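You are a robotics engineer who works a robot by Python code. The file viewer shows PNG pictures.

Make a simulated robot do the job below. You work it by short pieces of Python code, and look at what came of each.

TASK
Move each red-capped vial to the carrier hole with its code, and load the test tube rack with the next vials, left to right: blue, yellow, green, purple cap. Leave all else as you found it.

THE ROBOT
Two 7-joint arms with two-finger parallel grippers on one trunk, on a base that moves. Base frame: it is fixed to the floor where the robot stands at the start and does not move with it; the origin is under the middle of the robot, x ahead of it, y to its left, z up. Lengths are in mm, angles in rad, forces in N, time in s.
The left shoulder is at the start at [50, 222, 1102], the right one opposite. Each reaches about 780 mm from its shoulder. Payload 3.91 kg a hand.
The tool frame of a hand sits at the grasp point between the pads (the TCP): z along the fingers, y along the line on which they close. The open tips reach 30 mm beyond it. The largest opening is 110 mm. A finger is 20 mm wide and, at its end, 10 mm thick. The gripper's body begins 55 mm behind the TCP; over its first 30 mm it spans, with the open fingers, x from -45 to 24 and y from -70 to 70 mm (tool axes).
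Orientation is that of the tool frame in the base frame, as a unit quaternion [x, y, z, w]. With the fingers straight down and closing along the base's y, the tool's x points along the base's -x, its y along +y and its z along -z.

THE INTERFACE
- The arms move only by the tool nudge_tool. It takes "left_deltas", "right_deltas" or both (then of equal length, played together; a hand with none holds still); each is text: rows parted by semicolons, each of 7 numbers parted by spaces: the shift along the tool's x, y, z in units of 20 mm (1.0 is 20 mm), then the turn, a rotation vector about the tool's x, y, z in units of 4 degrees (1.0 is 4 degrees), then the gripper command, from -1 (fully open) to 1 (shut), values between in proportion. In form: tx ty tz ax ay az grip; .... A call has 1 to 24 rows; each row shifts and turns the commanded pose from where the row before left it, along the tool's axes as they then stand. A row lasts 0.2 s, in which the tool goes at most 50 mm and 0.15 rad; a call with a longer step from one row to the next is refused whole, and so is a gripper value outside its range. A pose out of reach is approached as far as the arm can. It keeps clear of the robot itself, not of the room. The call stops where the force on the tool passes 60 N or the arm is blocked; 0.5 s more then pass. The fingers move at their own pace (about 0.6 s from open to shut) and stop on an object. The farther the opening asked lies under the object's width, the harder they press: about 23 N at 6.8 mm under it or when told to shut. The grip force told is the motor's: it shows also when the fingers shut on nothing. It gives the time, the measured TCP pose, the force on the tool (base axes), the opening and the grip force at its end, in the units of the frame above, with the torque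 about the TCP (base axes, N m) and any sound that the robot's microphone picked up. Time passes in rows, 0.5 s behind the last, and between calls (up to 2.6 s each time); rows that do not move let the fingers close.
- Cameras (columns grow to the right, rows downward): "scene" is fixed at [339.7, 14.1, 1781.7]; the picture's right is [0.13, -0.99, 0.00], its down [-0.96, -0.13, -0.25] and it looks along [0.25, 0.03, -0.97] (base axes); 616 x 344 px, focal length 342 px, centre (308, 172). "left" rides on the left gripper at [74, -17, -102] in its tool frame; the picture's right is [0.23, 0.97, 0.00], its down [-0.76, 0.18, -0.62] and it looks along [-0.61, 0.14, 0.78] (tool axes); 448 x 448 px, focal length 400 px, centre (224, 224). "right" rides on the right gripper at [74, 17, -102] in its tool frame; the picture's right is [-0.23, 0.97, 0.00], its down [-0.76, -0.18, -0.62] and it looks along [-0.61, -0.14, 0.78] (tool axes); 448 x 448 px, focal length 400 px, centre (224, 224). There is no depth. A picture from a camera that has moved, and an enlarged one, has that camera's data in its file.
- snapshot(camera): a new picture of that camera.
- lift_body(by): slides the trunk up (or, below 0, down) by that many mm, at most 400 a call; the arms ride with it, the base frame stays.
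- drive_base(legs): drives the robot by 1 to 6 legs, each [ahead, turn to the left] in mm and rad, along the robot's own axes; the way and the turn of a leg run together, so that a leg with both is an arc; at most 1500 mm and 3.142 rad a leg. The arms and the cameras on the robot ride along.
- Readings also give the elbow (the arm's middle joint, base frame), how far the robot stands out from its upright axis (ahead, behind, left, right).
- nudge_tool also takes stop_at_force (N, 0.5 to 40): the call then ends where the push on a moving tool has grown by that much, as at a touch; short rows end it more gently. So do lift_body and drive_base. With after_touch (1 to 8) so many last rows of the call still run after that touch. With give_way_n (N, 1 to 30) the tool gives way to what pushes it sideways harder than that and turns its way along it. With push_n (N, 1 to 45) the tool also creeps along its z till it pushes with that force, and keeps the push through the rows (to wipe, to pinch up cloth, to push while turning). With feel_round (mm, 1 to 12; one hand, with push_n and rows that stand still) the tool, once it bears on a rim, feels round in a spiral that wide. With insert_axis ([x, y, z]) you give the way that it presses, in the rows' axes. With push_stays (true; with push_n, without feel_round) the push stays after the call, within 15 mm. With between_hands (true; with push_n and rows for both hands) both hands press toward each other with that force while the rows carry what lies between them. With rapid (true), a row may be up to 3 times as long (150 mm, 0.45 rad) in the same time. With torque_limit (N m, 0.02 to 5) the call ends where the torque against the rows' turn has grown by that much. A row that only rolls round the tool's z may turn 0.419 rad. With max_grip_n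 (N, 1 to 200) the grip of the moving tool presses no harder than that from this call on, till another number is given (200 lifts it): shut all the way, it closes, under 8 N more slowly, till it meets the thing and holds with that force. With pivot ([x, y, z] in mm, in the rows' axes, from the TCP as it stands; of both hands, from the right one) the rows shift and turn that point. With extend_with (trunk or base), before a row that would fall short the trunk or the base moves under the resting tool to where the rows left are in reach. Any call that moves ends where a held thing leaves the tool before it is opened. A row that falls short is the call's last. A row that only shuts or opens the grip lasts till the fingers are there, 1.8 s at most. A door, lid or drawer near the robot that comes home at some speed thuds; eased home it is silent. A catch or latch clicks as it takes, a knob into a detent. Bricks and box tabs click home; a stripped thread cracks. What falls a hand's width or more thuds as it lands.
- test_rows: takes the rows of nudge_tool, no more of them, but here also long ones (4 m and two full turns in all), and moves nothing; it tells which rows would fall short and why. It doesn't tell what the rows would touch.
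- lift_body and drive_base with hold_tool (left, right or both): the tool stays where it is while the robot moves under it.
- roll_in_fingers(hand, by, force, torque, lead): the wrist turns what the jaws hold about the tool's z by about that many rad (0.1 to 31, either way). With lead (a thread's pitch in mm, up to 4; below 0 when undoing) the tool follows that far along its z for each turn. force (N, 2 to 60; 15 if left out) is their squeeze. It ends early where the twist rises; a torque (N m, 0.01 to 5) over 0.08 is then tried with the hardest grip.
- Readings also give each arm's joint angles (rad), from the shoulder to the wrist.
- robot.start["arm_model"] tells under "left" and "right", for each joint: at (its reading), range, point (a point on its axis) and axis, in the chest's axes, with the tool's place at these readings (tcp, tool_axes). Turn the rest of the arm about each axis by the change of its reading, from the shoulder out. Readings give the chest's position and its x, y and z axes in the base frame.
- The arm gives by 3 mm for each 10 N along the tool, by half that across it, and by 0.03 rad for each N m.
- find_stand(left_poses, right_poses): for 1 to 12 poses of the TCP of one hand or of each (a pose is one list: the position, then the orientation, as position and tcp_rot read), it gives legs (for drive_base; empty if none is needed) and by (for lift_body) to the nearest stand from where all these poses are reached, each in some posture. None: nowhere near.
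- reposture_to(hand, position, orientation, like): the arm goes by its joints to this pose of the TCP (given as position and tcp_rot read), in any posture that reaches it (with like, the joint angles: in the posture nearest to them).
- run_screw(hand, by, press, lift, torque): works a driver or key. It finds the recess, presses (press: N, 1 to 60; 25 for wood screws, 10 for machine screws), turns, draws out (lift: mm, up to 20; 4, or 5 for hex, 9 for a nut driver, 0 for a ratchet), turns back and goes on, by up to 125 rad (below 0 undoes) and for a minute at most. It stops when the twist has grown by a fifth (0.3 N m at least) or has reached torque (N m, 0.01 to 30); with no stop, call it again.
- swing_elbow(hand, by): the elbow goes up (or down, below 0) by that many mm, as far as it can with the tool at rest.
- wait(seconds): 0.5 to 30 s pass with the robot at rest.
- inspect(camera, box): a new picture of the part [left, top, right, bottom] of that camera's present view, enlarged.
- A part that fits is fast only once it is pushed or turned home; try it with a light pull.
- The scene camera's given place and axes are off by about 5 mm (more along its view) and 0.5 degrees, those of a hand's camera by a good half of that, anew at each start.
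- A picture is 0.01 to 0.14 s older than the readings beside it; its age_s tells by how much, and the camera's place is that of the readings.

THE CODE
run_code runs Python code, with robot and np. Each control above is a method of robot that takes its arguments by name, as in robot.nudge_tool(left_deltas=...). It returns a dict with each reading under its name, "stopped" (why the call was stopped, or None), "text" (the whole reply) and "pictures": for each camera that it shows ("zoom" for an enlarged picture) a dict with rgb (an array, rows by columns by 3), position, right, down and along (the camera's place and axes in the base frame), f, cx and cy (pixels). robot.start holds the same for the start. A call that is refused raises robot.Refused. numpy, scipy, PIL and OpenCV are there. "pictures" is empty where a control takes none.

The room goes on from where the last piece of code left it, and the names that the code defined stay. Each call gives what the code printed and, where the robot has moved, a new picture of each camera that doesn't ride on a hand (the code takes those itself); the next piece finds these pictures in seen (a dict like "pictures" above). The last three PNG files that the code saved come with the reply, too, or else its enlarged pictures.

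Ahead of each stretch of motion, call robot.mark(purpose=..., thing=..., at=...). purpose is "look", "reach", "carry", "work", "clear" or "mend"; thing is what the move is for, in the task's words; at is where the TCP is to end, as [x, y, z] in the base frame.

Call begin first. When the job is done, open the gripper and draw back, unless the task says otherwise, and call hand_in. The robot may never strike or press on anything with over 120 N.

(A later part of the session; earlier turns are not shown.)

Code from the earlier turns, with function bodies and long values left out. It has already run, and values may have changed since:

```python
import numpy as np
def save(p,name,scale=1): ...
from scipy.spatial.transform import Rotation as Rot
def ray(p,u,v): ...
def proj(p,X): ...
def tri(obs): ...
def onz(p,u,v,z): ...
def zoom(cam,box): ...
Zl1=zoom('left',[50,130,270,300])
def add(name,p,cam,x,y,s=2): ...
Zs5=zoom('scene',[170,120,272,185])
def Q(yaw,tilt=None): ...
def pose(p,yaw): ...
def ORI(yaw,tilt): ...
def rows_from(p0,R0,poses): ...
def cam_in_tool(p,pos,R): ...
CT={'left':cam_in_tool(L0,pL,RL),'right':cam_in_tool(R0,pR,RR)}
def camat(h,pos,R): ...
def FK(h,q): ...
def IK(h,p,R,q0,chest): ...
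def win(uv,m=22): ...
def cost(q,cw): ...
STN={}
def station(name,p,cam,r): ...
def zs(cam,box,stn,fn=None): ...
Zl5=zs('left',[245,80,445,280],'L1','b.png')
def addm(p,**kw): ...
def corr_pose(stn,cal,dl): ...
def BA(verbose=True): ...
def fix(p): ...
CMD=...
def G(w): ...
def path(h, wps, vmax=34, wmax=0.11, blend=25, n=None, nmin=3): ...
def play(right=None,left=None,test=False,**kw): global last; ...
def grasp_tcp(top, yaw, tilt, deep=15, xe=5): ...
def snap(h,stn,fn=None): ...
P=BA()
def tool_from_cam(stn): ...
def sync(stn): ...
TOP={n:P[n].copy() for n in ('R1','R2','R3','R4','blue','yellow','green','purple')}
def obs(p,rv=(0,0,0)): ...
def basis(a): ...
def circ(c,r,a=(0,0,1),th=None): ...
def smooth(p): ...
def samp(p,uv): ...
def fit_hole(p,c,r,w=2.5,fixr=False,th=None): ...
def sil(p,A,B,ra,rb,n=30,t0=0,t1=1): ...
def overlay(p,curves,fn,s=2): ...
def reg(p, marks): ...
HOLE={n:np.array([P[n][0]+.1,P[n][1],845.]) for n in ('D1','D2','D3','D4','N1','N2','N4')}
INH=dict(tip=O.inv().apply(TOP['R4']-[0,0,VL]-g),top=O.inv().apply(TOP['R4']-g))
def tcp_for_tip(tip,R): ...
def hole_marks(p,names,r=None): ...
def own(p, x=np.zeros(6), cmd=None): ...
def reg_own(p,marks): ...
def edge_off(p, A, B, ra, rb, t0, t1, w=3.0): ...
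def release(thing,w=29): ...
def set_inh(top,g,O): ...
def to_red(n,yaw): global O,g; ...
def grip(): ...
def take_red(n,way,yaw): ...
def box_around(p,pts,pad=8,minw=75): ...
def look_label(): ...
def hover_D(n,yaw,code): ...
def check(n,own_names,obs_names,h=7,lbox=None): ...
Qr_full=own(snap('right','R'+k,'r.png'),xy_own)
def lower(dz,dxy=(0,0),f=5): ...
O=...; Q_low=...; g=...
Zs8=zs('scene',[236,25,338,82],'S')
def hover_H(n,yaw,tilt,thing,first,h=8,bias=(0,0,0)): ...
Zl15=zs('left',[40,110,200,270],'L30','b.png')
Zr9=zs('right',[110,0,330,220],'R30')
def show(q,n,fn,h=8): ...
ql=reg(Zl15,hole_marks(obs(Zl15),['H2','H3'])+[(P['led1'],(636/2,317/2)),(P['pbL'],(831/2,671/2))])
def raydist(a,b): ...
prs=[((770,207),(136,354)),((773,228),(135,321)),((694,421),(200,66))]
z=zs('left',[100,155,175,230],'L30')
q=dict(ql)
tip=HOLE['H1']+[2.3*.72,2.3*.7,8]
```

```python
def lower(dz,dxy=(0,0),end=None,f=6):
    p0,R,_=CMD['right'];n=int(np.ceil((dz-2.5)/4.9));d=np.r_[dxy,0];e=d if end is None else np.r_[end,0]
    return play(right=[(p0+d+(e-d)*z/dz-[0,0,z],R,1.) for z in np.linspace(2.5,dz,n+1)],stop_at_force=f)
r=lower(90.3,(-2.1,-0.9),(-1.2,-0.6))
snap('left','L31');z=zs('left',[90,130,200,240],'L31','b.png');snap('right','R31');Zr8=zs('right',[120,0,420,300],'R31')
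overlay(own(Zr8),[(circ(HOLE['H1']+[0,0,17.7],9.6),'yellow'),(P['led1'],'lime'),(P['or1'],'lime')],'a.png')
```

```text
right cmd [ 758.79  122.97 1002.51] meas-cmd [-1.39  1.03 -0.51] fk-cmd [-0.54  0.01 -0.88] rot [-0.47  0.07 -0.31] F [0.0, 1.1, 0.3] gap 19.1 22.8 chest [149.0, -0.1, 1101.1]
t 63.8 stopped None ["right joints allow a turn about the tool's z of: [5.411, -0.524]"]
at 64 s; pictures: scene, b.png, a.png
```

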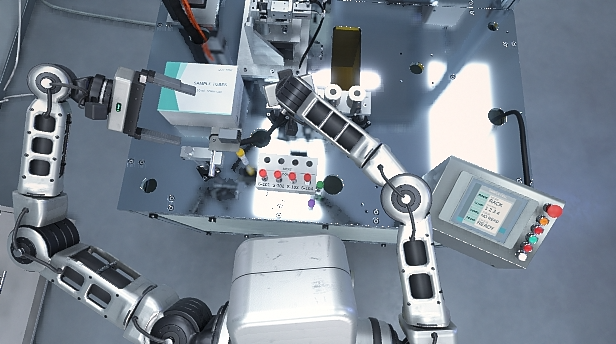

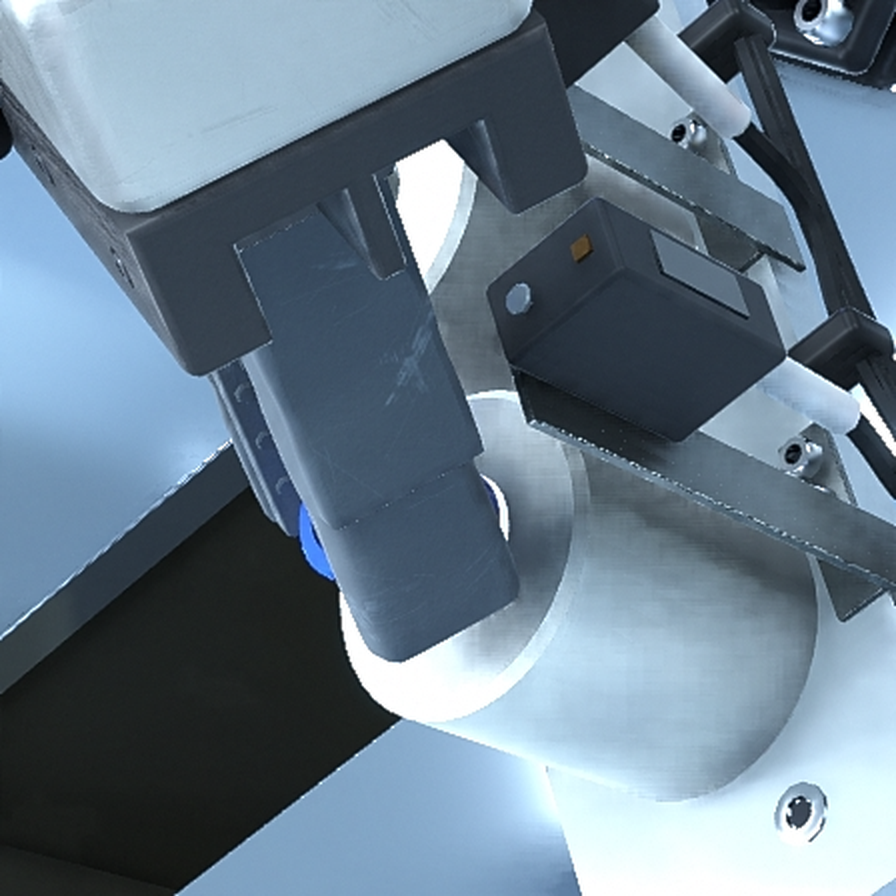

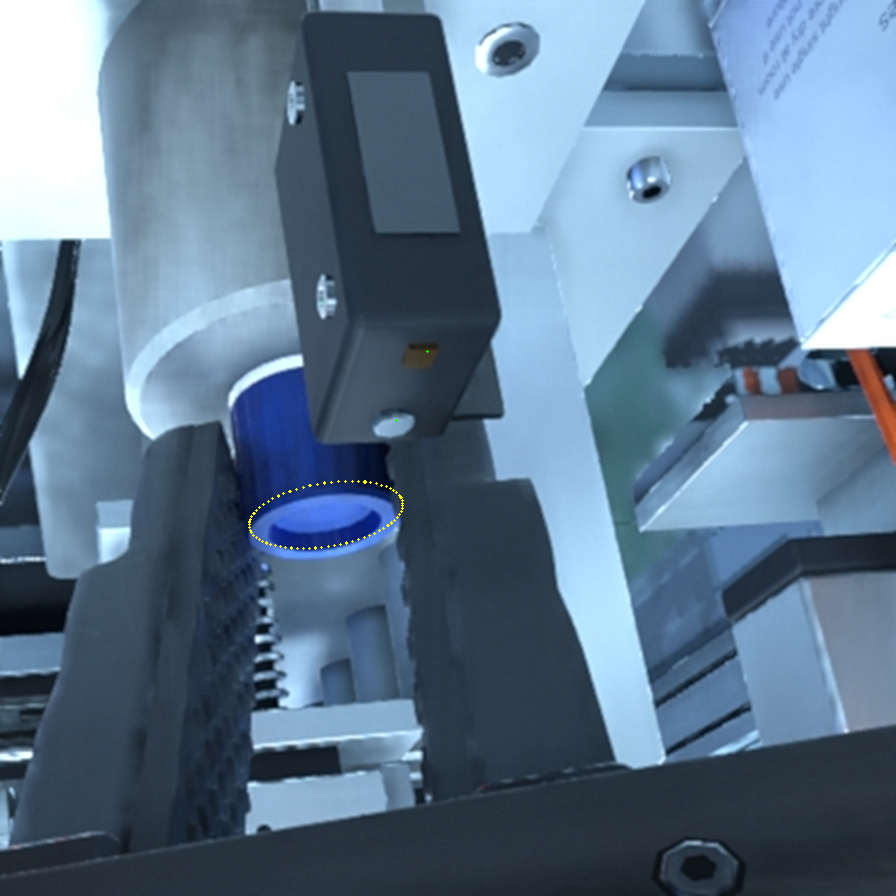

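```python
def boxpts(lo,hi,step=1.5,faces=False):
    out=[]
    ax=[np.linspace(lo[i],hi[i],max(2,int((hi[i]-lo[i])/step)+1)) for i in range(3)]
    for i in range(3):
        if faces: gsel=[ax[k] if k!=i else np.array([lo[k],hi[k]]) for k in range(3)]
        else: gsel=[ax[k] if k==i else np.array([lo[k],hi[k]]) for k in range(3)]
        out.append(np.stack(np.meshgrid(*gsel),-1).reshape(-1,3))
    return np.vstack(out).astype(float)
def hand_parts(w,**k):
    cam=boxpts([-14,-14,-28],[14,14,0],**k)@CT['right'][1]+[74,17,-102]
    return dict(f1=np.vstack([boxpts([-10,w/2,8],[10,w/2+10,30],**k),boxpts([-10,-w/2-10,8],[10,-w/2,30],**k)]),
      f2=np.vstack([boxpts([-12,w/2,-55],[12,w/2+17,8],**k),boxpts([-12,-w/2-17,-55],[12,-w/2,8],**k)]),
      body=boxpts([-24,-70,-105],[24,70,-55],**k),bulge=boxpts([-45,-25,-105],[-24,25,-55],**k),cam=cam)
z=zs('left',[0,0,230,230],'L31');q=obs(z,np.array([2.47,-1.1,-3.14])*1e-3)
cols=dict(f1='red',f2='orange',body='lime',bulge='cyan',cam='yellow')
p0,R,_=CMD['right']
overlay(q,[(p0+R.apply(v),cols[k]) for k,v in hand_parts(19.2).items()],'a.png')
z=zs('scene',[240,30,340,135],'S');overlay(fix(z),[(p0+R.apply(v),cols[k]) for k,v in hand_parts(19.2,step=3).items()],'b.png')
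z=zs('left',[250,150,410,310],'L31','c.png');Zl16=obs(z,np.array([1.4,-.6,-3.0])*1e-3)
```

```text
at 64 s; pictures: a.png, b.png, c.png
```

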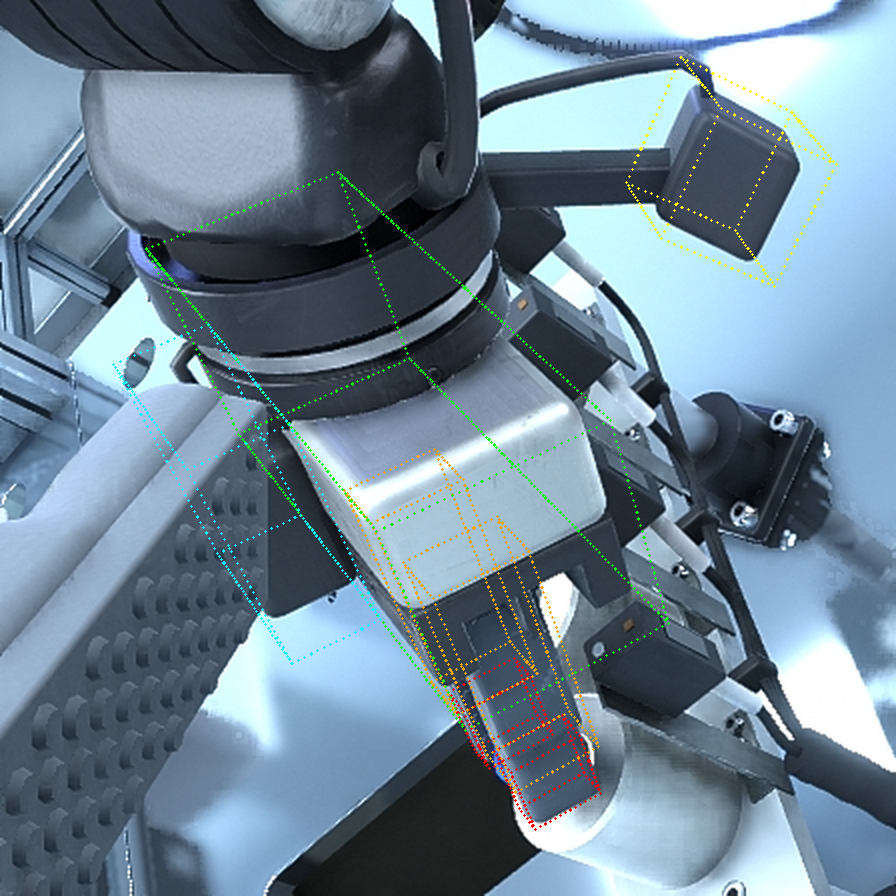

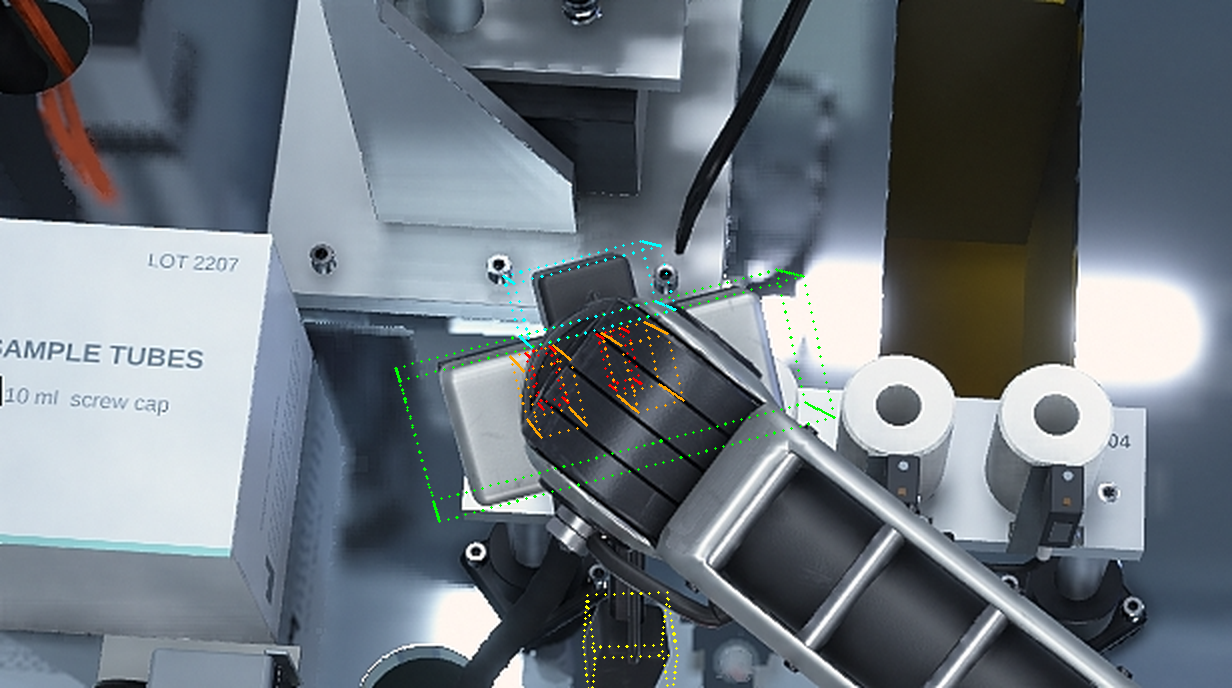

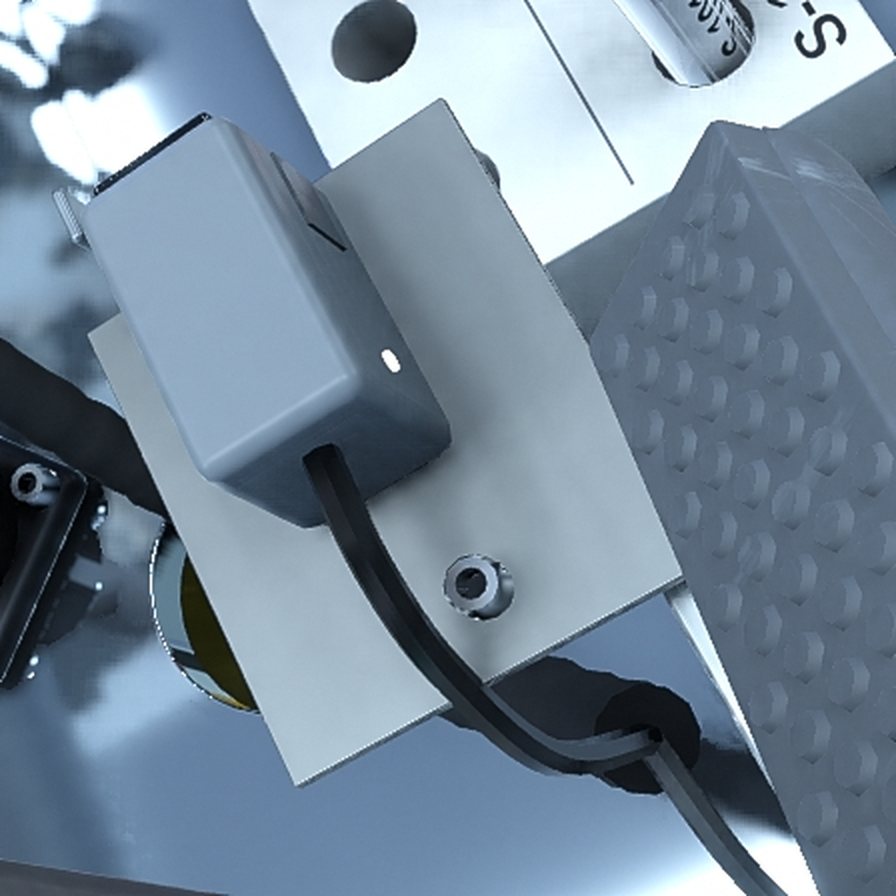

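```python
from scipy.spatial import cKDTree
pl=[onz(Zl16,x/2,y/2,974.3) for x,y in [(442,99),(88,335),(299,785)]];print(pl)
print([onz(fix(Zs5),x/2,y/2,974.3) for x,y in [(808,338),(838,92),(520,74),(484,320)]])
print('lip',tri([(Zl16,57/2,190/2),(fix(Zs5),815/2,102/2),(fix(Zl5),124/2,812/2)]))
print('top near right',tri([(Zl16,207/2,116/2),(fix(Zs5),797/2,203/2),(fix(Zl5),178/2,698/2)]))
print('top near left',tri([(Zl16,352/2,380/2),(fix(Zs5),591/2,190/2),(fix(Zl5),482/2,732/2)]))
qlow=own(Q_low,np.array([-.5,1.2,-.5,0,0,0]))
cv=np.array([(540,205),(590,232),(660,240),(750,262),(820,292),(895,322)])
cvd=np.stack([np.interp(np.linspace(0,5,200),np.arange(6),cv[:,i]) for i in range(2)],1)
CAB=[]
for a in [(825,240),(870,229),(920,215),(980,205),(1030,215)]:
    res=[tri([(fix(Zs5),a[0]/2,a[1]/2),(qlow,b[0]/2,b[1]/2)]) for b in cvd];X,e=min(res,key=lambda t:t[1][0]);print('cable',X,e);CAB.append(X)
print('box corner',tri([(fix(Zs8),18/2,492/2),(own(STN['R30']['p']),720/2,29/2)]))
print('yellow',TOP['yellow'],tri([(qlow,736/2,374/2),(fix(Zl5),188.5/2,362/2),(Qr_full,687/2,224/2),(fix(Zl1),782.5/2,701/2)]))
def rbox(o,yaw,lo,hi): return np.array(o)+Rot.from_euler('z',yaw,degrees=True).apply(boxpts(lo,hi,2,True))
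def cyl(c,r,z0,z1): return np.vstack([circ([c[0],c[1],z],r) for z in np.arange(z0,z1+.1,2)]+[circ([c[0],c[1],z1],rr) for rr in np.arange(1,r,2)])
CAB=np.array(CAB)
def tube(Pts,r):
    t=np.linspace(0,len(Pts)-1,60);C=np.stack([np.interp(t,np.arange(len(Pts)),np.array(Pts)[:,i]) for i in range(3)],1)
    d=np.random.randn(150,3);d/=np.linalg.norm(d,axis=1,keepdims=True);return (C[:,None]+r*d).reshape(-1,3)
OB=dict(plate=rbox([582.8,213.7,0],3.9,[0,0,971],[62,77,975]),reader=rbox([582.8,213.7,0],3.9,[19,-1,975],[48,56,1009]),
 block=rbox([546,253.5,0],3.9,[0,0,940],[32,104,972]),rod=rbox([516,271,0],3.9,[0,-8,959],[110,8,975]),
 cable=tube(np.vstack([[605,305,915],CAB]),9),reds=np.vstack([cyl(HOLE['D%d'%i],11.5,846,907) for i in (1,2,3,4)]),
 carrier=rbox([535.5,16.3,0],2.2,[0,0,800],[99,167,845]),green=cyl(TOP['green'],10,801,901.3),purple=cyl(TOP['purple'],10,801,901.3),
 box=rbox([668,250,0],3,[0,0,800],[130,190,950]),
 sens=np.vstack([rbox(np.r_[P['led%d'%i][:2],0],4,[-17,-6,960],[4.5,6,995.5]) for i in (1,2,3,4)]+[rbox(np.r_[P['led%d'%i][:2],0],4,[-5,5,925],[6.5,13,992]) for i in (1,2,3,4)]),
 hold=np.vstack([cyl(HOLE['H%d'%i],22.5,940.8,968.8) for i in (1,2,3,4)]),cable2=tube([[725,128,915],[690,150,850],[665,170,800]],10))
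TREE={k:cKDTree(v) for k,v in OB.items()}
def hand_pts(w):
    k=dict(step=2.5,faces=True);h=hand_parts(w,**k)
    h.update(body=boxpts([-23,-60,-105],[23,60,-55],**k),bulge=boxpts([-45,-20,-105],[-23,20,-57],**k),cam=boxpts([-12,-12,-26],[12,12,0],**k)@CT['right'][1]+[74,17,-102],
      wrist=np.vstack([circ([0,0,z],40 if z>-140 else 50) for z in np.arange(-240,-100,4)]),brk=tube([[20,0,-132],[80,17,-112]],7)[::6])
    return h
def clear(p,R,w,lim=20,vial=False):
    h=hand_pts(w);out={}
    if vial: h['vial']=np.vstack([circ(INH['tip']+(INH['top']-INH['tip'])*t,8 if t<.82 else 9.8,INH['top']-INH['tip'])[::3] for t in np.linspace(0,1,40)])
    for o,t in TREE.items():
        d={k:t.query(p+R.apply(v),distance_upper_bound=lim)[0].min() for k,v in h.items()};k=min(d,key=d.get)
        if d[k]<lim: out[o]=(k,round(float(d[k]),1))
    return out
for tl in (43,46,49):
    for yaw in (60,70,80):
        print(tl,yaw,clear(grasp_tcp(TOP['yellow'],yaw,tl,14.3,6),ORI(yaw,tl),32))
    for yaw in (6,14): print('  rack',yaw,clear(grasp_tcp(TOP['R2'],yaw,tl,14.3,6),ORI(yaw,tl),19))
```

```text
[array([582.87, 213.95, 974.3 ]), array([644.39, 218.09, 974.3 ]), array([638.75, 293.42, 974.3 ])]
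[array([583.28, 213.83, 974.3 ]), array([644.45, 218.07, 974.3 ]), array([638.83, 293.36, 974.3 ]), array([577.52, 289.1 , 974.3 ])]
lip (array([ 628.65,  214.15, 1007.72]), [0.2, 0.2, 0.2])
top near right (array([ 605.79,  215.03, 1005.59]), [0.4, 0.9, 0.8])
top near left (array([ 601.04,  260.19, 1008.08]), [0.5, 0.1, 0.4])
cable [652.15 247.64 840.2 ] [0.0, 0.0]
cable [660.42 238.39 829.96] [0.1, 0.1]
cable [669.4  227.66 820.9 ] [0.1, 0.1]
cable [679.55 214.26 806.76] [0.1, 0.1]
cable [682.14 203.13 796.09] [1.3, 1.3]
box corner (array([862.53, 285.57, 899.02]), [0.4, 0.4])
yellow [606.03 230.12 901.31] (array([606.58, 230.09, 900.69]), [0.8, 0.5, 0.5, 0.2])
43 60 {'plate': ('bulge', 7.1), 'reader': ('bulge', 6.1)}
43 70 {'plate': ('bulge', 8.8), 'reader': ('bulge', 5.6)}
43 80 {'plate': ('bulge', 10.9), 'reader': ('bulge', 5.6)}
  rack 6 {'sens': ('f2', 6.7), 'hold': ('f1', 3.4)}
  rack 14 {'sens': ('f2', 5.3), 'hold': ('f1', 3.4)}
46 60 {'plate': ('bulge', 9.3), 'reader': ('bulge', 11.1)}
46 70 {'plate': ('bulge', 11.1), 'reader': ('bulge', 10.6), 'reds': ('cam', 13.7)}
46 80 {'plate': ('bulge', 13.4), 'reader': ('bulge', 10.6), 'reds': ('cam', 12.7)}
  rack 6 {'sens': ('f2', 5.1), 'hold': ('f1', 3.4)}
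  rack 14 {'sens': ('f2', 3.5), 'hold': ('f1', 3.4)}
49 60 {'plate': ('bulge', 11.8), 'reader': ('bulge', 16.1)}
49 70 {'plate': ('bulge', 13.7), 'reader': ('bulge', 15.6), 'reds': ('cam', 6.9)}
49 80 {'plate': ('bulge', 16.0), 'reader': ('bulge', 15.6), 'reds': ('cam', 5.0)}
  rack 6 {'sens': ('f2', 3.4), 'hold': ('f1', 3.5)}
  rack 14 {'sens': ('f2', 1.7), 'hold': ('f1', 3.4)}
at 64 s; pictures: none, as the robot has not moved
```

```python
TL=45.5;TOP['yellow']=np.array([606.3,230.1,901.2])
OB['box']=rbox([732,276,0],3,[0,0,800],[135,200,902]);TREE['box']=cKDTree(OB['box'])
OB['blue']=cyl(HOLE['H1'],10,969,987);TREE['blue']=cKDTree(OB['blue'])
OB['yellow']=cyl(TOP['yellow'],9.8,801.2,901.2);TREE['yellow']=cKDTree(OB['yellow'])
Oy=ORI(70,TL);gy=grasp_tcp(TOP['yellow'],70,TL,14.0,6);zt=Oy.apply([0,0,1])
p0,R,_=CMD['right'];CMD['right'][2]=G(30)
rp_in=path('right',[(p0+[0,0,48],R,G(30)),(p0+[-80,0,48],ORI(38,39),G(34)),(gy-80*zt,Oy,G(38)),(gy-16*zt,Oy,G(38))],blend=16,vmax=30)+[(gy-6*zt,Oy,G(37)),(gy,Oy,G(34))]
CMD['right'][2]=1.
for p,S,gg in rp_in: print(p.round(),clear(p,S,(1-gg)*55))
play(right=rp_in,test=True)
```

```text
[ 759.  123. 1012.] {'sens': ('f2', 11.1), 'hold': ('f1', 13.1), 'blue': ('f1', 5.0)}
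[ 759.  123. 1031.] {'blue': ('f1', 15.2)}
[ 748.  123. 1050.] {}
[ 720.  123. 1051.] {}
[ 691.  123. 1050.] {}
[ 668.  127. 1042.] {}
[ 650.  134. 1027.] {}
[ 632.  141. 1013.] {}
[614. 148. 998.] {}
[595. 155. 983.] {}
[584. 165. 967.] {}
[589. 184. 947.] {}
[594. 197. 933.] {'yellow': ('f1', 17.6)}
[597. 203. 927.] {'yellow': ('f1', 11.4)}
[599. 210. 920.] {'plate': ('bulge', 16.8), 'reader': ('bulge', 14.0), 'reds': ('cam', 18.3), 'yellow': ('f1', 8.7)}
[600. 214. 915.] {'plate': ('bulge', 10.9), 'reader': ('bulge', 9.7), 'reds': ('cam', 15.0), 'yellow': ('f1', 7.2)}
TEST: every row is in reach
at 64 s; pictures: scene
```

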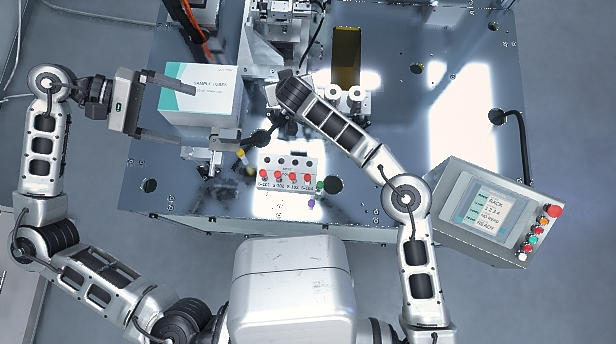

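```python
release('blue-capped vial',30)
robot.mark(purpose='reach',thing='yellow-capped vial',at=gy.tolist())
r=play(right=rp_in[:-2]);print(r['right_joint angles'])
snap('right','R32');Zr8=zs('right',[120,0,420,300],'R32');snap('left','L32','l.png')
overlay(own(Zr8),[(circ(TOP['yellow'],9.6),'red'),(circ(HOLE['N1'],9.35),'lime'),(P['cBL'],'lime')],'a.png')
```

```text
right cmd [ 758.79  122.97 1002.51] meas-cmd [-3.29 -0.27 -0.21] fk-cmd [-1.11 -0.9  -1.43] rot [-0.47  0.07 -0.31] F [0.2, -0.1, -0.9] gap 30.3 0.1 chest [149.0, -0.1, 1101.2]
t 64.3 stopped None ["right joints allow a turn about the tool's z of: [5.411, -0.524]"]
right cmd [596.52 203.22 926.57] meas-cmd [-0.22  0.38 -2.27] fk-cmd [-1.02  0.5  -2.73] rot [-0.25 -0.17 -0.14] F [-0.4, -0.9, 0.7] gap 36.3 0.2 chest [149.0, -0.2, 1100.7]
t 67.6 stopped None ["right joints allow a turn about the tool's z of: [6.283, -0.175]"]
[1.696, -0.024, -1.859, 1.463, -1.728, 0.543, -2.71]
at 68 s; pictures: scene, l.png, a.png
```

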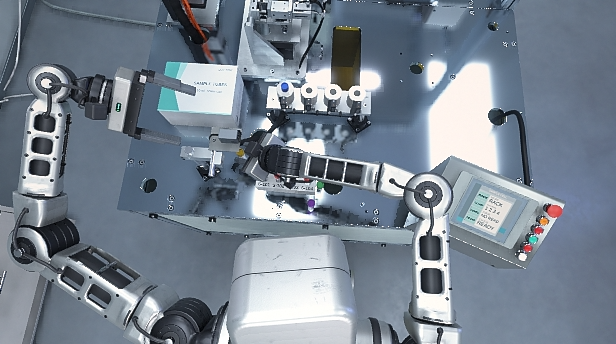

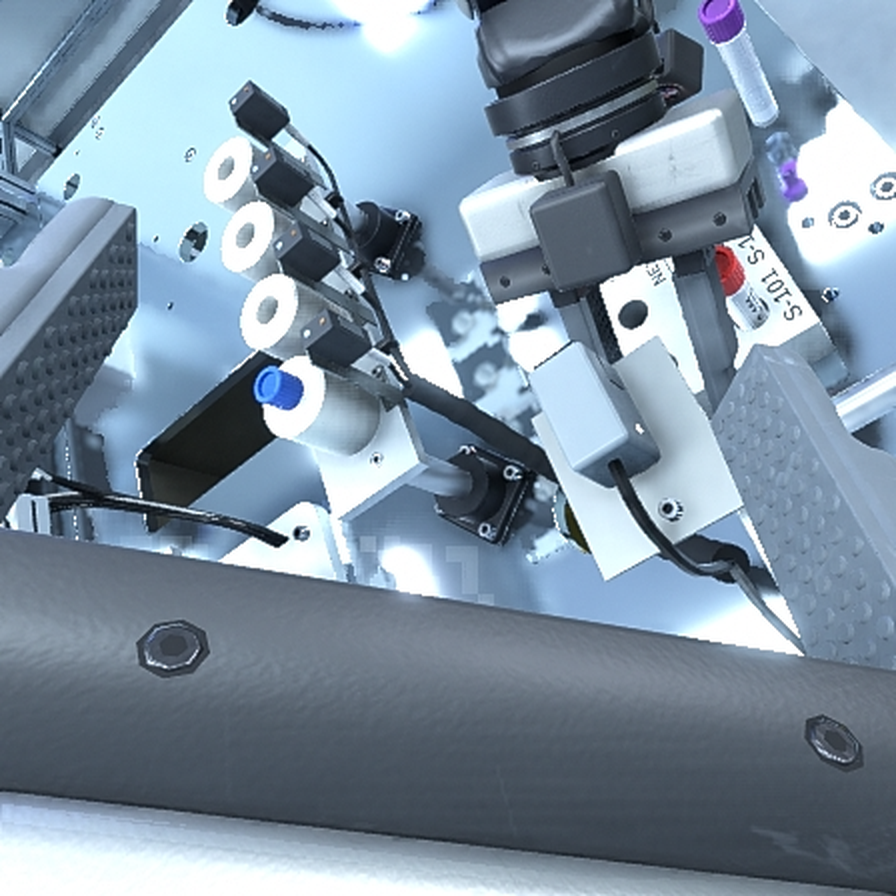

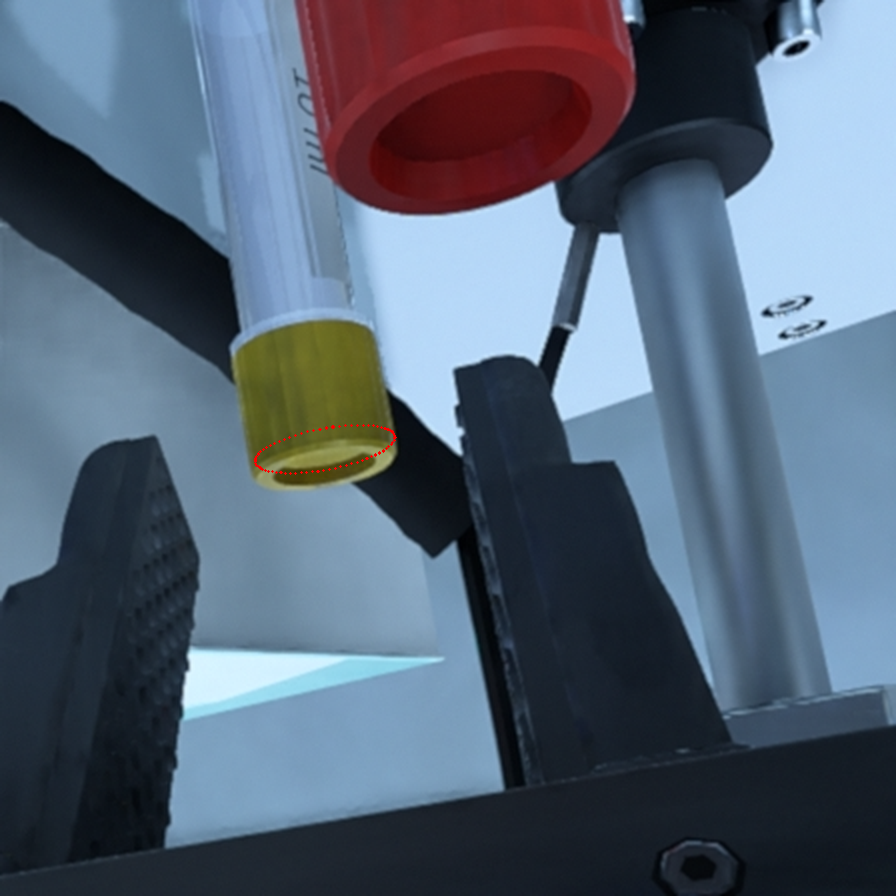

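```python
g=gy+[0,0,1.6];O=Oy
r=play(right=[(g-8*zt,O,G(36)),(g-2*zt,O,G(32)),(g,O,G(28))],stop_at_force=5)
if not r['stopped']:
    grip();set_inh(TOP['yellow']+[0,0,2.0],g,O)
    snap('right','R33');Zr8=zs('right',[120,0,420,300],'R33')
    tp=g+O.apply(INH['top'])
    overlay(own(Zr8),[(circ(tp,9.6),'red')]+[(c,'lime') for c in sil(own(Zr8),tp-[0,0,19],tp-[0,0,101],8,7.7)],'a.png')
    TREE.pop('yellow')
    bk=-np.array([np.cos(np.radians(85)),np.sin(np.radians(85)),0])
    O2=ORI(8,TL);H=HOLE['H2']+[0,0,1];tgt=tcp_for_tip(H+[0,0,8],O2);Om=ORI(52,TL)
    rp=path('right',[(g+[0,0,5]+bk*2,O,1.),(g+[0,0,22]+bk*19,O,1.),(g+[0,0,66]+bk*29,O,1.),(tcp_for_tip([622,150,925],Om),Om,1.),(tcp_for_tip(H+[-85,8,44],O2),O2,1.),(tcp_for_tip(H+[-4,0,42],O2),O2,1.),(tgt+[0,0,6],O2,1.)],blend=8,vmax=24)+[(tgt,O2,1.)]
    for p,S,gg in rp: print(p.round(),clear(p,S,19,vial=True))
    print(len(rp));play(right=rp,test=True)
```

```text
right cmd [600.42 213.94 916.96] meas-cmd [-1.32 -1.24 -0.46] fk-cmd [-1.18  0.34 -2.37] rot [-0.23 -0.11 -0.29] F [-0.6, 0.0, 0.0] gap 28.2 0.0 chest [149.0, -0.1, 1100.7]
t 68.6 stopped None ["right joints allow a turn about the tool's z of: [6.283, -0.175]"]
right cmd [600.42 213.94 916.96] meas-cmd [-1.32 -1.14 -0.46] fk-cmd [-1.12  0.05 -2.62] rot [-0.22 -0.02 -0.08] F [-0.4, 0.1, 0.0] gap 19.0 22.8 chest [149.0, -0.1, 1100.7]
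t 68.9 stopped None ["right joints allow a turn about the tool's z of: [6.283, -0.175]"]
[600. 210. 924.] {'plate': ('bulge', 19.3), 'reader': ('bulge', 13.7)}
[599. 199. 935.] {'plate': ('f2', 19.4)}
[598. 191. 957.] {'plate': ('f2', 9.6), 'reader': ('f2', 17.7), 'carrier': ('vial', 13.2)}
[598. 185. 980.] {'plate': ('f1', 1.1), 'reader': ('f1', 7.3)}
[602. 172. 998.] {'plate': ('f1', 12.7), 'reader': ('f1', 9.9)}
[ 606.  157. 1016.] {}
[ 610.  142. 1034.] {}
[ 617.  130. 1048.] {}
[ 626.  121. 1061.] {}
[ 635.  112. 1073.] {}
[ 644.  103. 1086.] {}
[ 652.   93. 1099.] {}
[ 661.   84. 1111.] {}
[ 670.   75. 1124.] {}
[ 688.   70. 1128.] {'sens': ('vial', 19.1)}
[ 712.   68. 1128.] {'sens': ('vial', 17.4)}
[ 735.   65. 1127.] {'sens': ('vial', 17.4)}
[ 755.   63. 1122.] {}
[ 757.   63. 1106.] {}
[ 758.   63. 1099.] {'hold': ('vial', 15.0)}
[ 758.   63. 1093.] {'hold': ('vial', 9.1)}
21
TEST: every row is in reach
at 69 s; pictures: scene, a.png
```

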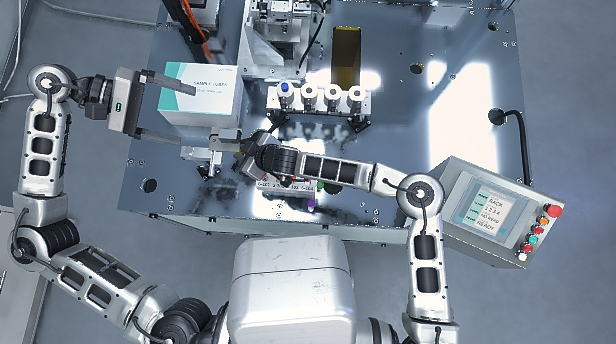

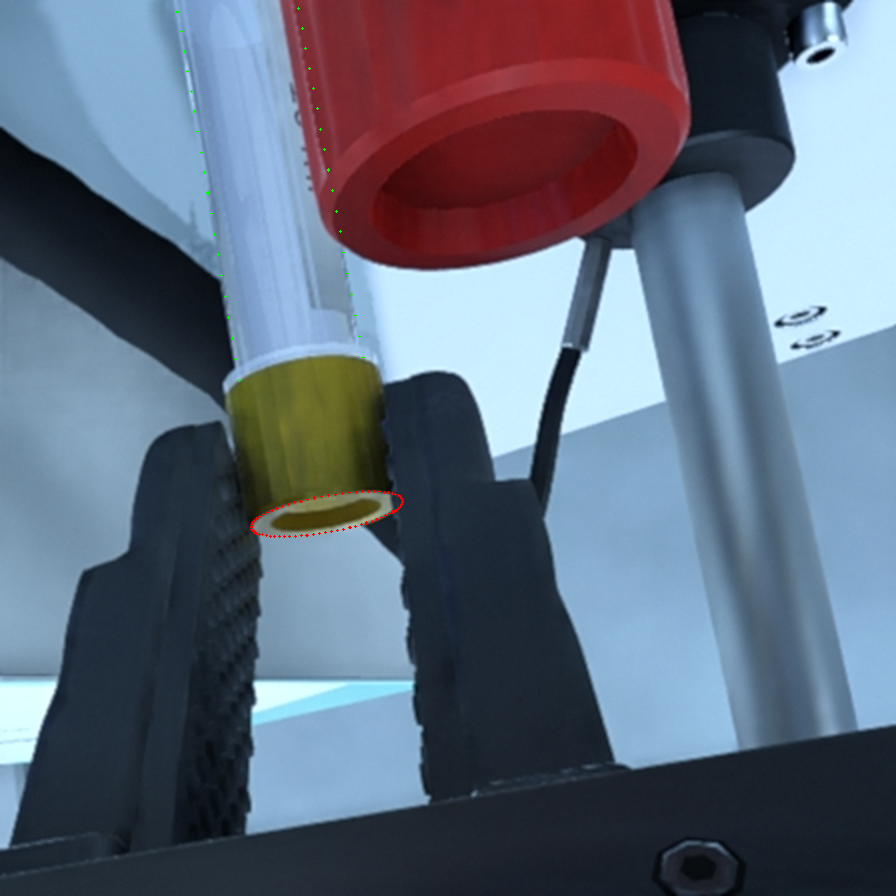

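```python
h=hand_pts(19);allp=np.vstack([h[k] for k in ('f1','f2','body','bulge','cam')]+[circ(INH['tip']+(INH['top']-INH['tip'])*t,8 if t<.82 else 9.8,INH['top']-INH['tip'])[::3] for t in np.linspace(0,1,40)])
Tall=cKDTree(np.vstack([OB[k] for k in ('plate','reader','block','rod','cable','reds','carrier')]))
W=O.apply(allp)
for dz in (8,20,32,44,52,60,70,80):
    res=sorted([(round(float(Tall.query(W+g+[dx,dy,dz],distance_upper_bound=25)[0].min()),1),dx,dy) for dx in (-24,-16,-8,0,8) for dy in range(-60,1,4) if -dy<=dz*1.2],reverse=True)[:5];print(dz,res)
```

```text
8 [(inf, -24, -8), (22.7, -16, -8), (21.8, -24, -4), (19.9, -8, -8), (18.9, -16, -4)]
20 [(22.8, -24, -12), (20.9, -24, -16), (20.6, -16, -16), (20.3, -8, -16), (20.0, -16, -12)]
32 [(17.6, -24, -16), (16.9, -24, -20), (16.4, -16, -20), (14.7, -24, -12), (14.4, -8, -20)]
44 [(13.0, -24, -24), (12.5, -24, -20), (10.4, -16, -24), (9.5, -24, -16), (9.0, -24, -28)]
52 [(12.8, -24, -28), (11.4, -24, -24), (10.4, -24, -32), (10.3, -16, -32), (10.2, -8, -32)]
60 [(17.2, 8, -48), (17.2, 8, -52), (17.2, 8, -56), (17.2, 8, -60), (17.2, 0, -52)]
70 [(inf, 8, -60), (inf, 0, -60), (24.2, -8, -60), (23.0, 0, -56), (22.9, 8, -56)]
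80 [(inf, 8, -60), (inf, 0, -60), (24.3, 0, -56), (24.2, -8, -60), (23.8, -8, -56)]
at 69 s; pictures: none, as the robot has not moved
```

```python
offs=[(-1,-2,4),(-4,-9,12),(-8,-17,23),(-11,-21,35),(-12,-26,46),(-11,-34,55),(-6,-47,65),(2,-63,82)]
first=[(g+np.array(o),O,1.) for o in offs]
sv=list(CMD['right']);CMD['right']=list(first[-1]);Om=ORI(50,TL)
H=HOLE['H2']+[-0.5,-0.3,1];tgt=tcp_for_tip(H+[0,0,8],O2)
rest=path('right',[(tcp_for_tip([632,135,930],Om),Om,1.),(tcp_for_tip(H+[-85,8,44],O2),O2,1.),(tcp_for_tip(H+[-4,0,42],O2),O2,1.),(tgt+[0,0,6],O2,1.)],blend=14,vmax=30)[1:]+[(tgt,O2,1.)]
CMD['right']=sv;rp=first+rest
cl=[clear(p,S,19,vial=True) for p,S,gg in rp]
for (p,_,_),c in zip(rp,cl): print(p.round(),c)
print(len(rp))
if min(v[1] for c in cl for v in c.values())>8 and len(rp)<=24:
    robot.mark(purpose='carry',thing='yellow-capped vial to rack holder 2',at=(tgt-[0,0,91]).tolist())
    r=play(right=rp)
    snap('right','R34');snap('left','L34');Zl15=zs('left',[55,70,205,220],'L34');Zr9=zs('right',[110,0,448,338],'R34')
    ql=reg(Zl15,hole_marks(obs(Zl15),['H3','H4']))
    show(ql,'H2','b.png');show(own(Zr9),'H2','a.png')
```

```text
[599. 212. 921.] {'plate': ('bulge', 16.3), 'reader': ('bulge', 11.9)}
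[596. 205. 929.] {'reader': ('bulge', 19.5)}
[592. 197. 940.] {'plate': ('f2', 18.9), 'carrier': ('vial', 19.3)}
[589. 193. 952.] {'plate': ('f2', 13.7), 'carrier': ('vial', 15.4)}
[588. 188. 963.] {'plate': ('f2', 9.7), 'reader': ('f2', 18.4), 'carrier': ('vial', 11.0)}
[589. 180. 972.] {'plate': ('f1', 10.0), 'reader': ('vial', 19.2), 'carrier': ('vial', 12.5)}
[594. 167. 982.] {'plate': ('f1', 13.9), 'reader': ('f1', 19.6)}
[602. 151. 999.] {}
[ 608.  142. 1013.] {}
[ 614.  133. 1027.] {}
[ 619.  124. 1041.] {}
[ 626.  117. 1053.] {}
[ 634.  109. 1065.] {}
[ 641.  102. 1078.] {}
[ 649.   95. 1090.] {}
[ 656.   87. 1102.] {}
[ 664.   80. 1114.] {}
[ 672.   73. 1125.] {}
[ 696.   69. 1128.] {'sens': ('vial', 17.8)}
[ 724.   66. 1127.] {'sens': ('vial', 17.0)}
[ 750.   64. 1123.] {}
[ 756.   63. 1108.] {}
[ 758.   63. 1099.] {'hold': ('vial', 15.0)}
[ 758.   63. 1093.] {'hold': ('vial', 9.0)}
24
right cmd [ 757.81   63.1  1092.56] meas-cmd [-2.01 -0.1  -0.86] fk-cmd [ 0.15  0.35 -1.01] rot [-0.28 -0.04  0.09] F [0.2, 0.1, 0.0] gap 19.0 22.8 chest [149.1, -0.2, 1101.2]
t 74.1 stopped None ["right joints allow a turn about the tool's z of: [5.061, -0.873]"]
H3 [ 1.4  -0.72] 9.03 68 | H4 [ 1.55 -0.89] 8.95 62 | 
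reg [ 0.9   1.2  -1.45] 0.05
[(-0.03, -0.05), (-0.18, -0.05), (-0.13, 0.05), (-0.23, 0.15), (-0.5, 0.0)] [array([0.79, 0.62, 0.  ])]
[(-0.58, 0.15), (-0.68, 0.15), (-0.5, 0.1), None, None] [array([-0.03,  1.  ,  0.  ])]
at 74 s; pictures: scene, b.png, a.png
```

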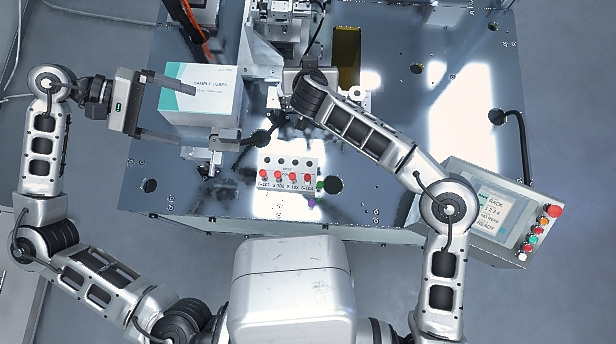

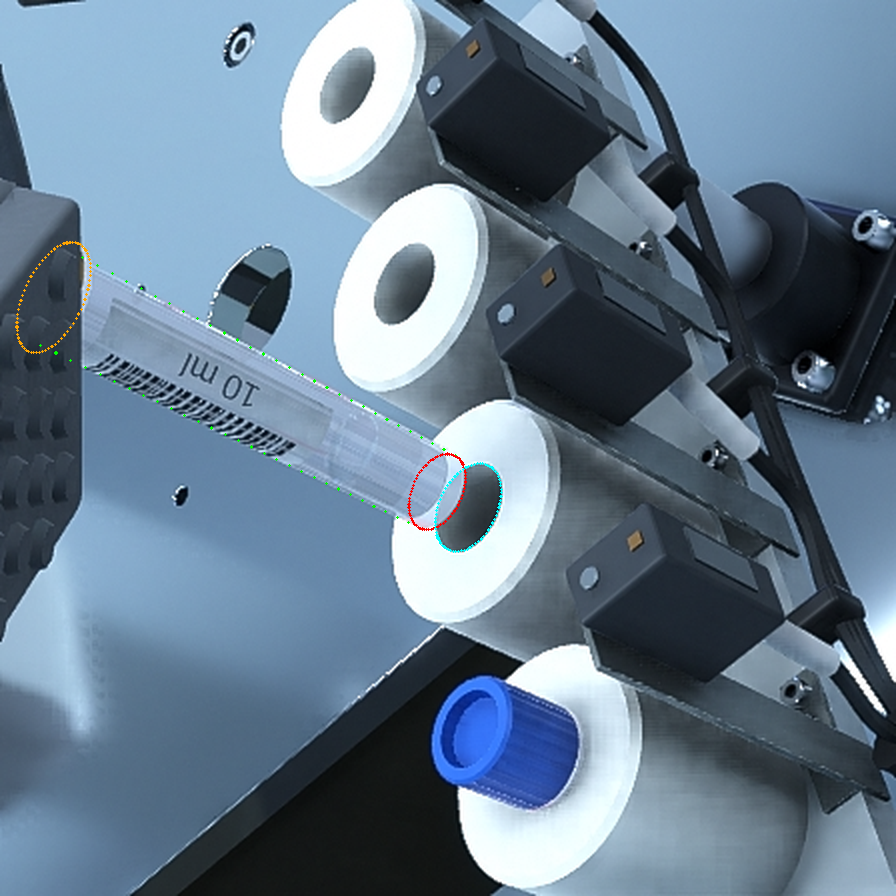

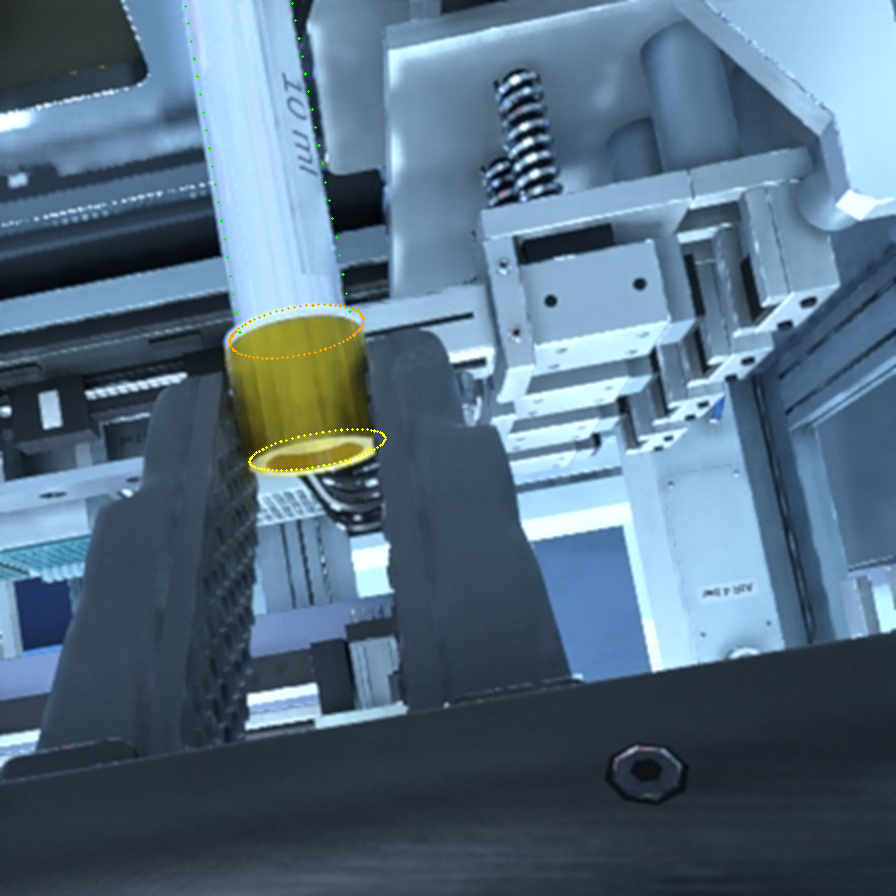

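```python
r=lower(90.5,(0.2,0.3),(0.6,0.4))
snap('right','R35');Zr8=zs('right',[120,0,420,300],'R35');snap('left','L35');z=zs('left',[70,90,190,210],'L35','b.png')
overlay(own(Zr8),[(circ(HOLE['H2']+[0,0,17.7],9.6),'red'),(P['led2'],'lime'),(P['or2'],'lime')],'a.png')
z=zs('scene',[250,155,352,212],'S');overlay(fix(z),[(circ(TOP[n],9.7),'yellow') for n in ('green','purple')]+[(circ(HOLE['D%d'%i]+[0,0,61.3],9.7),'cyan') for i in (1,2,3,4)],'c.png')
for yaw in (30,40,50,60,70): print('green',yaw,clear(grasp_tcp(TOP['green'],yaw,35,14),ORI(yaw,35),34))
for yaw in (20,35,50): print('purple',yaw,clear(grasp_tcp(TOP['purple'],yaw,35,14),ORI(yaw,35),34))
```

```text
right cmd [ 758.41   63.5  1002.06] meas-cmd [-1.71 -1.6   0.14] fk-cmd [-1.89 -0.35 -1.37] rot [-0.23 -0.19 -0.01] F [1.9, 0.7, 0.8] gap 19.0 23.1 chest [149.2, -0.1, 1101.0]
t 78.3 stopped None ["right joints allow a turn about the tool's z of: [5.411, -1.222]"]
green 30 {'reds': ('f1', 5.7), 'green': ('f1', 7.1), 'purple': ('f2', 9.7)}
green 40 {'reds': ('f1', 9.1), 'green': ('f1', 7.1), 'purple': ('f2', 6.9)}
green 50 {'reds': ('f1', 12.3), 'green': ('f1', 7.1), 'purple': ('f2', 7.1)}
green 60 {'reds': ('f1', 15.8), 'green': ('f1', 7.1), 'purple': ('f2', 10.5)}
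green 70 {'reds': ('f1', 17.8), 'green': ('f1', 7.1), 'purple': ('f2', 14.5)}
purple 20 {'purple': ('f1', 7.0)}
purple 35 {'green': ('f1', 16.5), 'purple': ('f1', 7.0)}
purple 50 {'green': ('f1', 14.8), 'purple': ('f1', 7.0)}
at 78 s; pictures: scene, b.png, a.png, c.png
```

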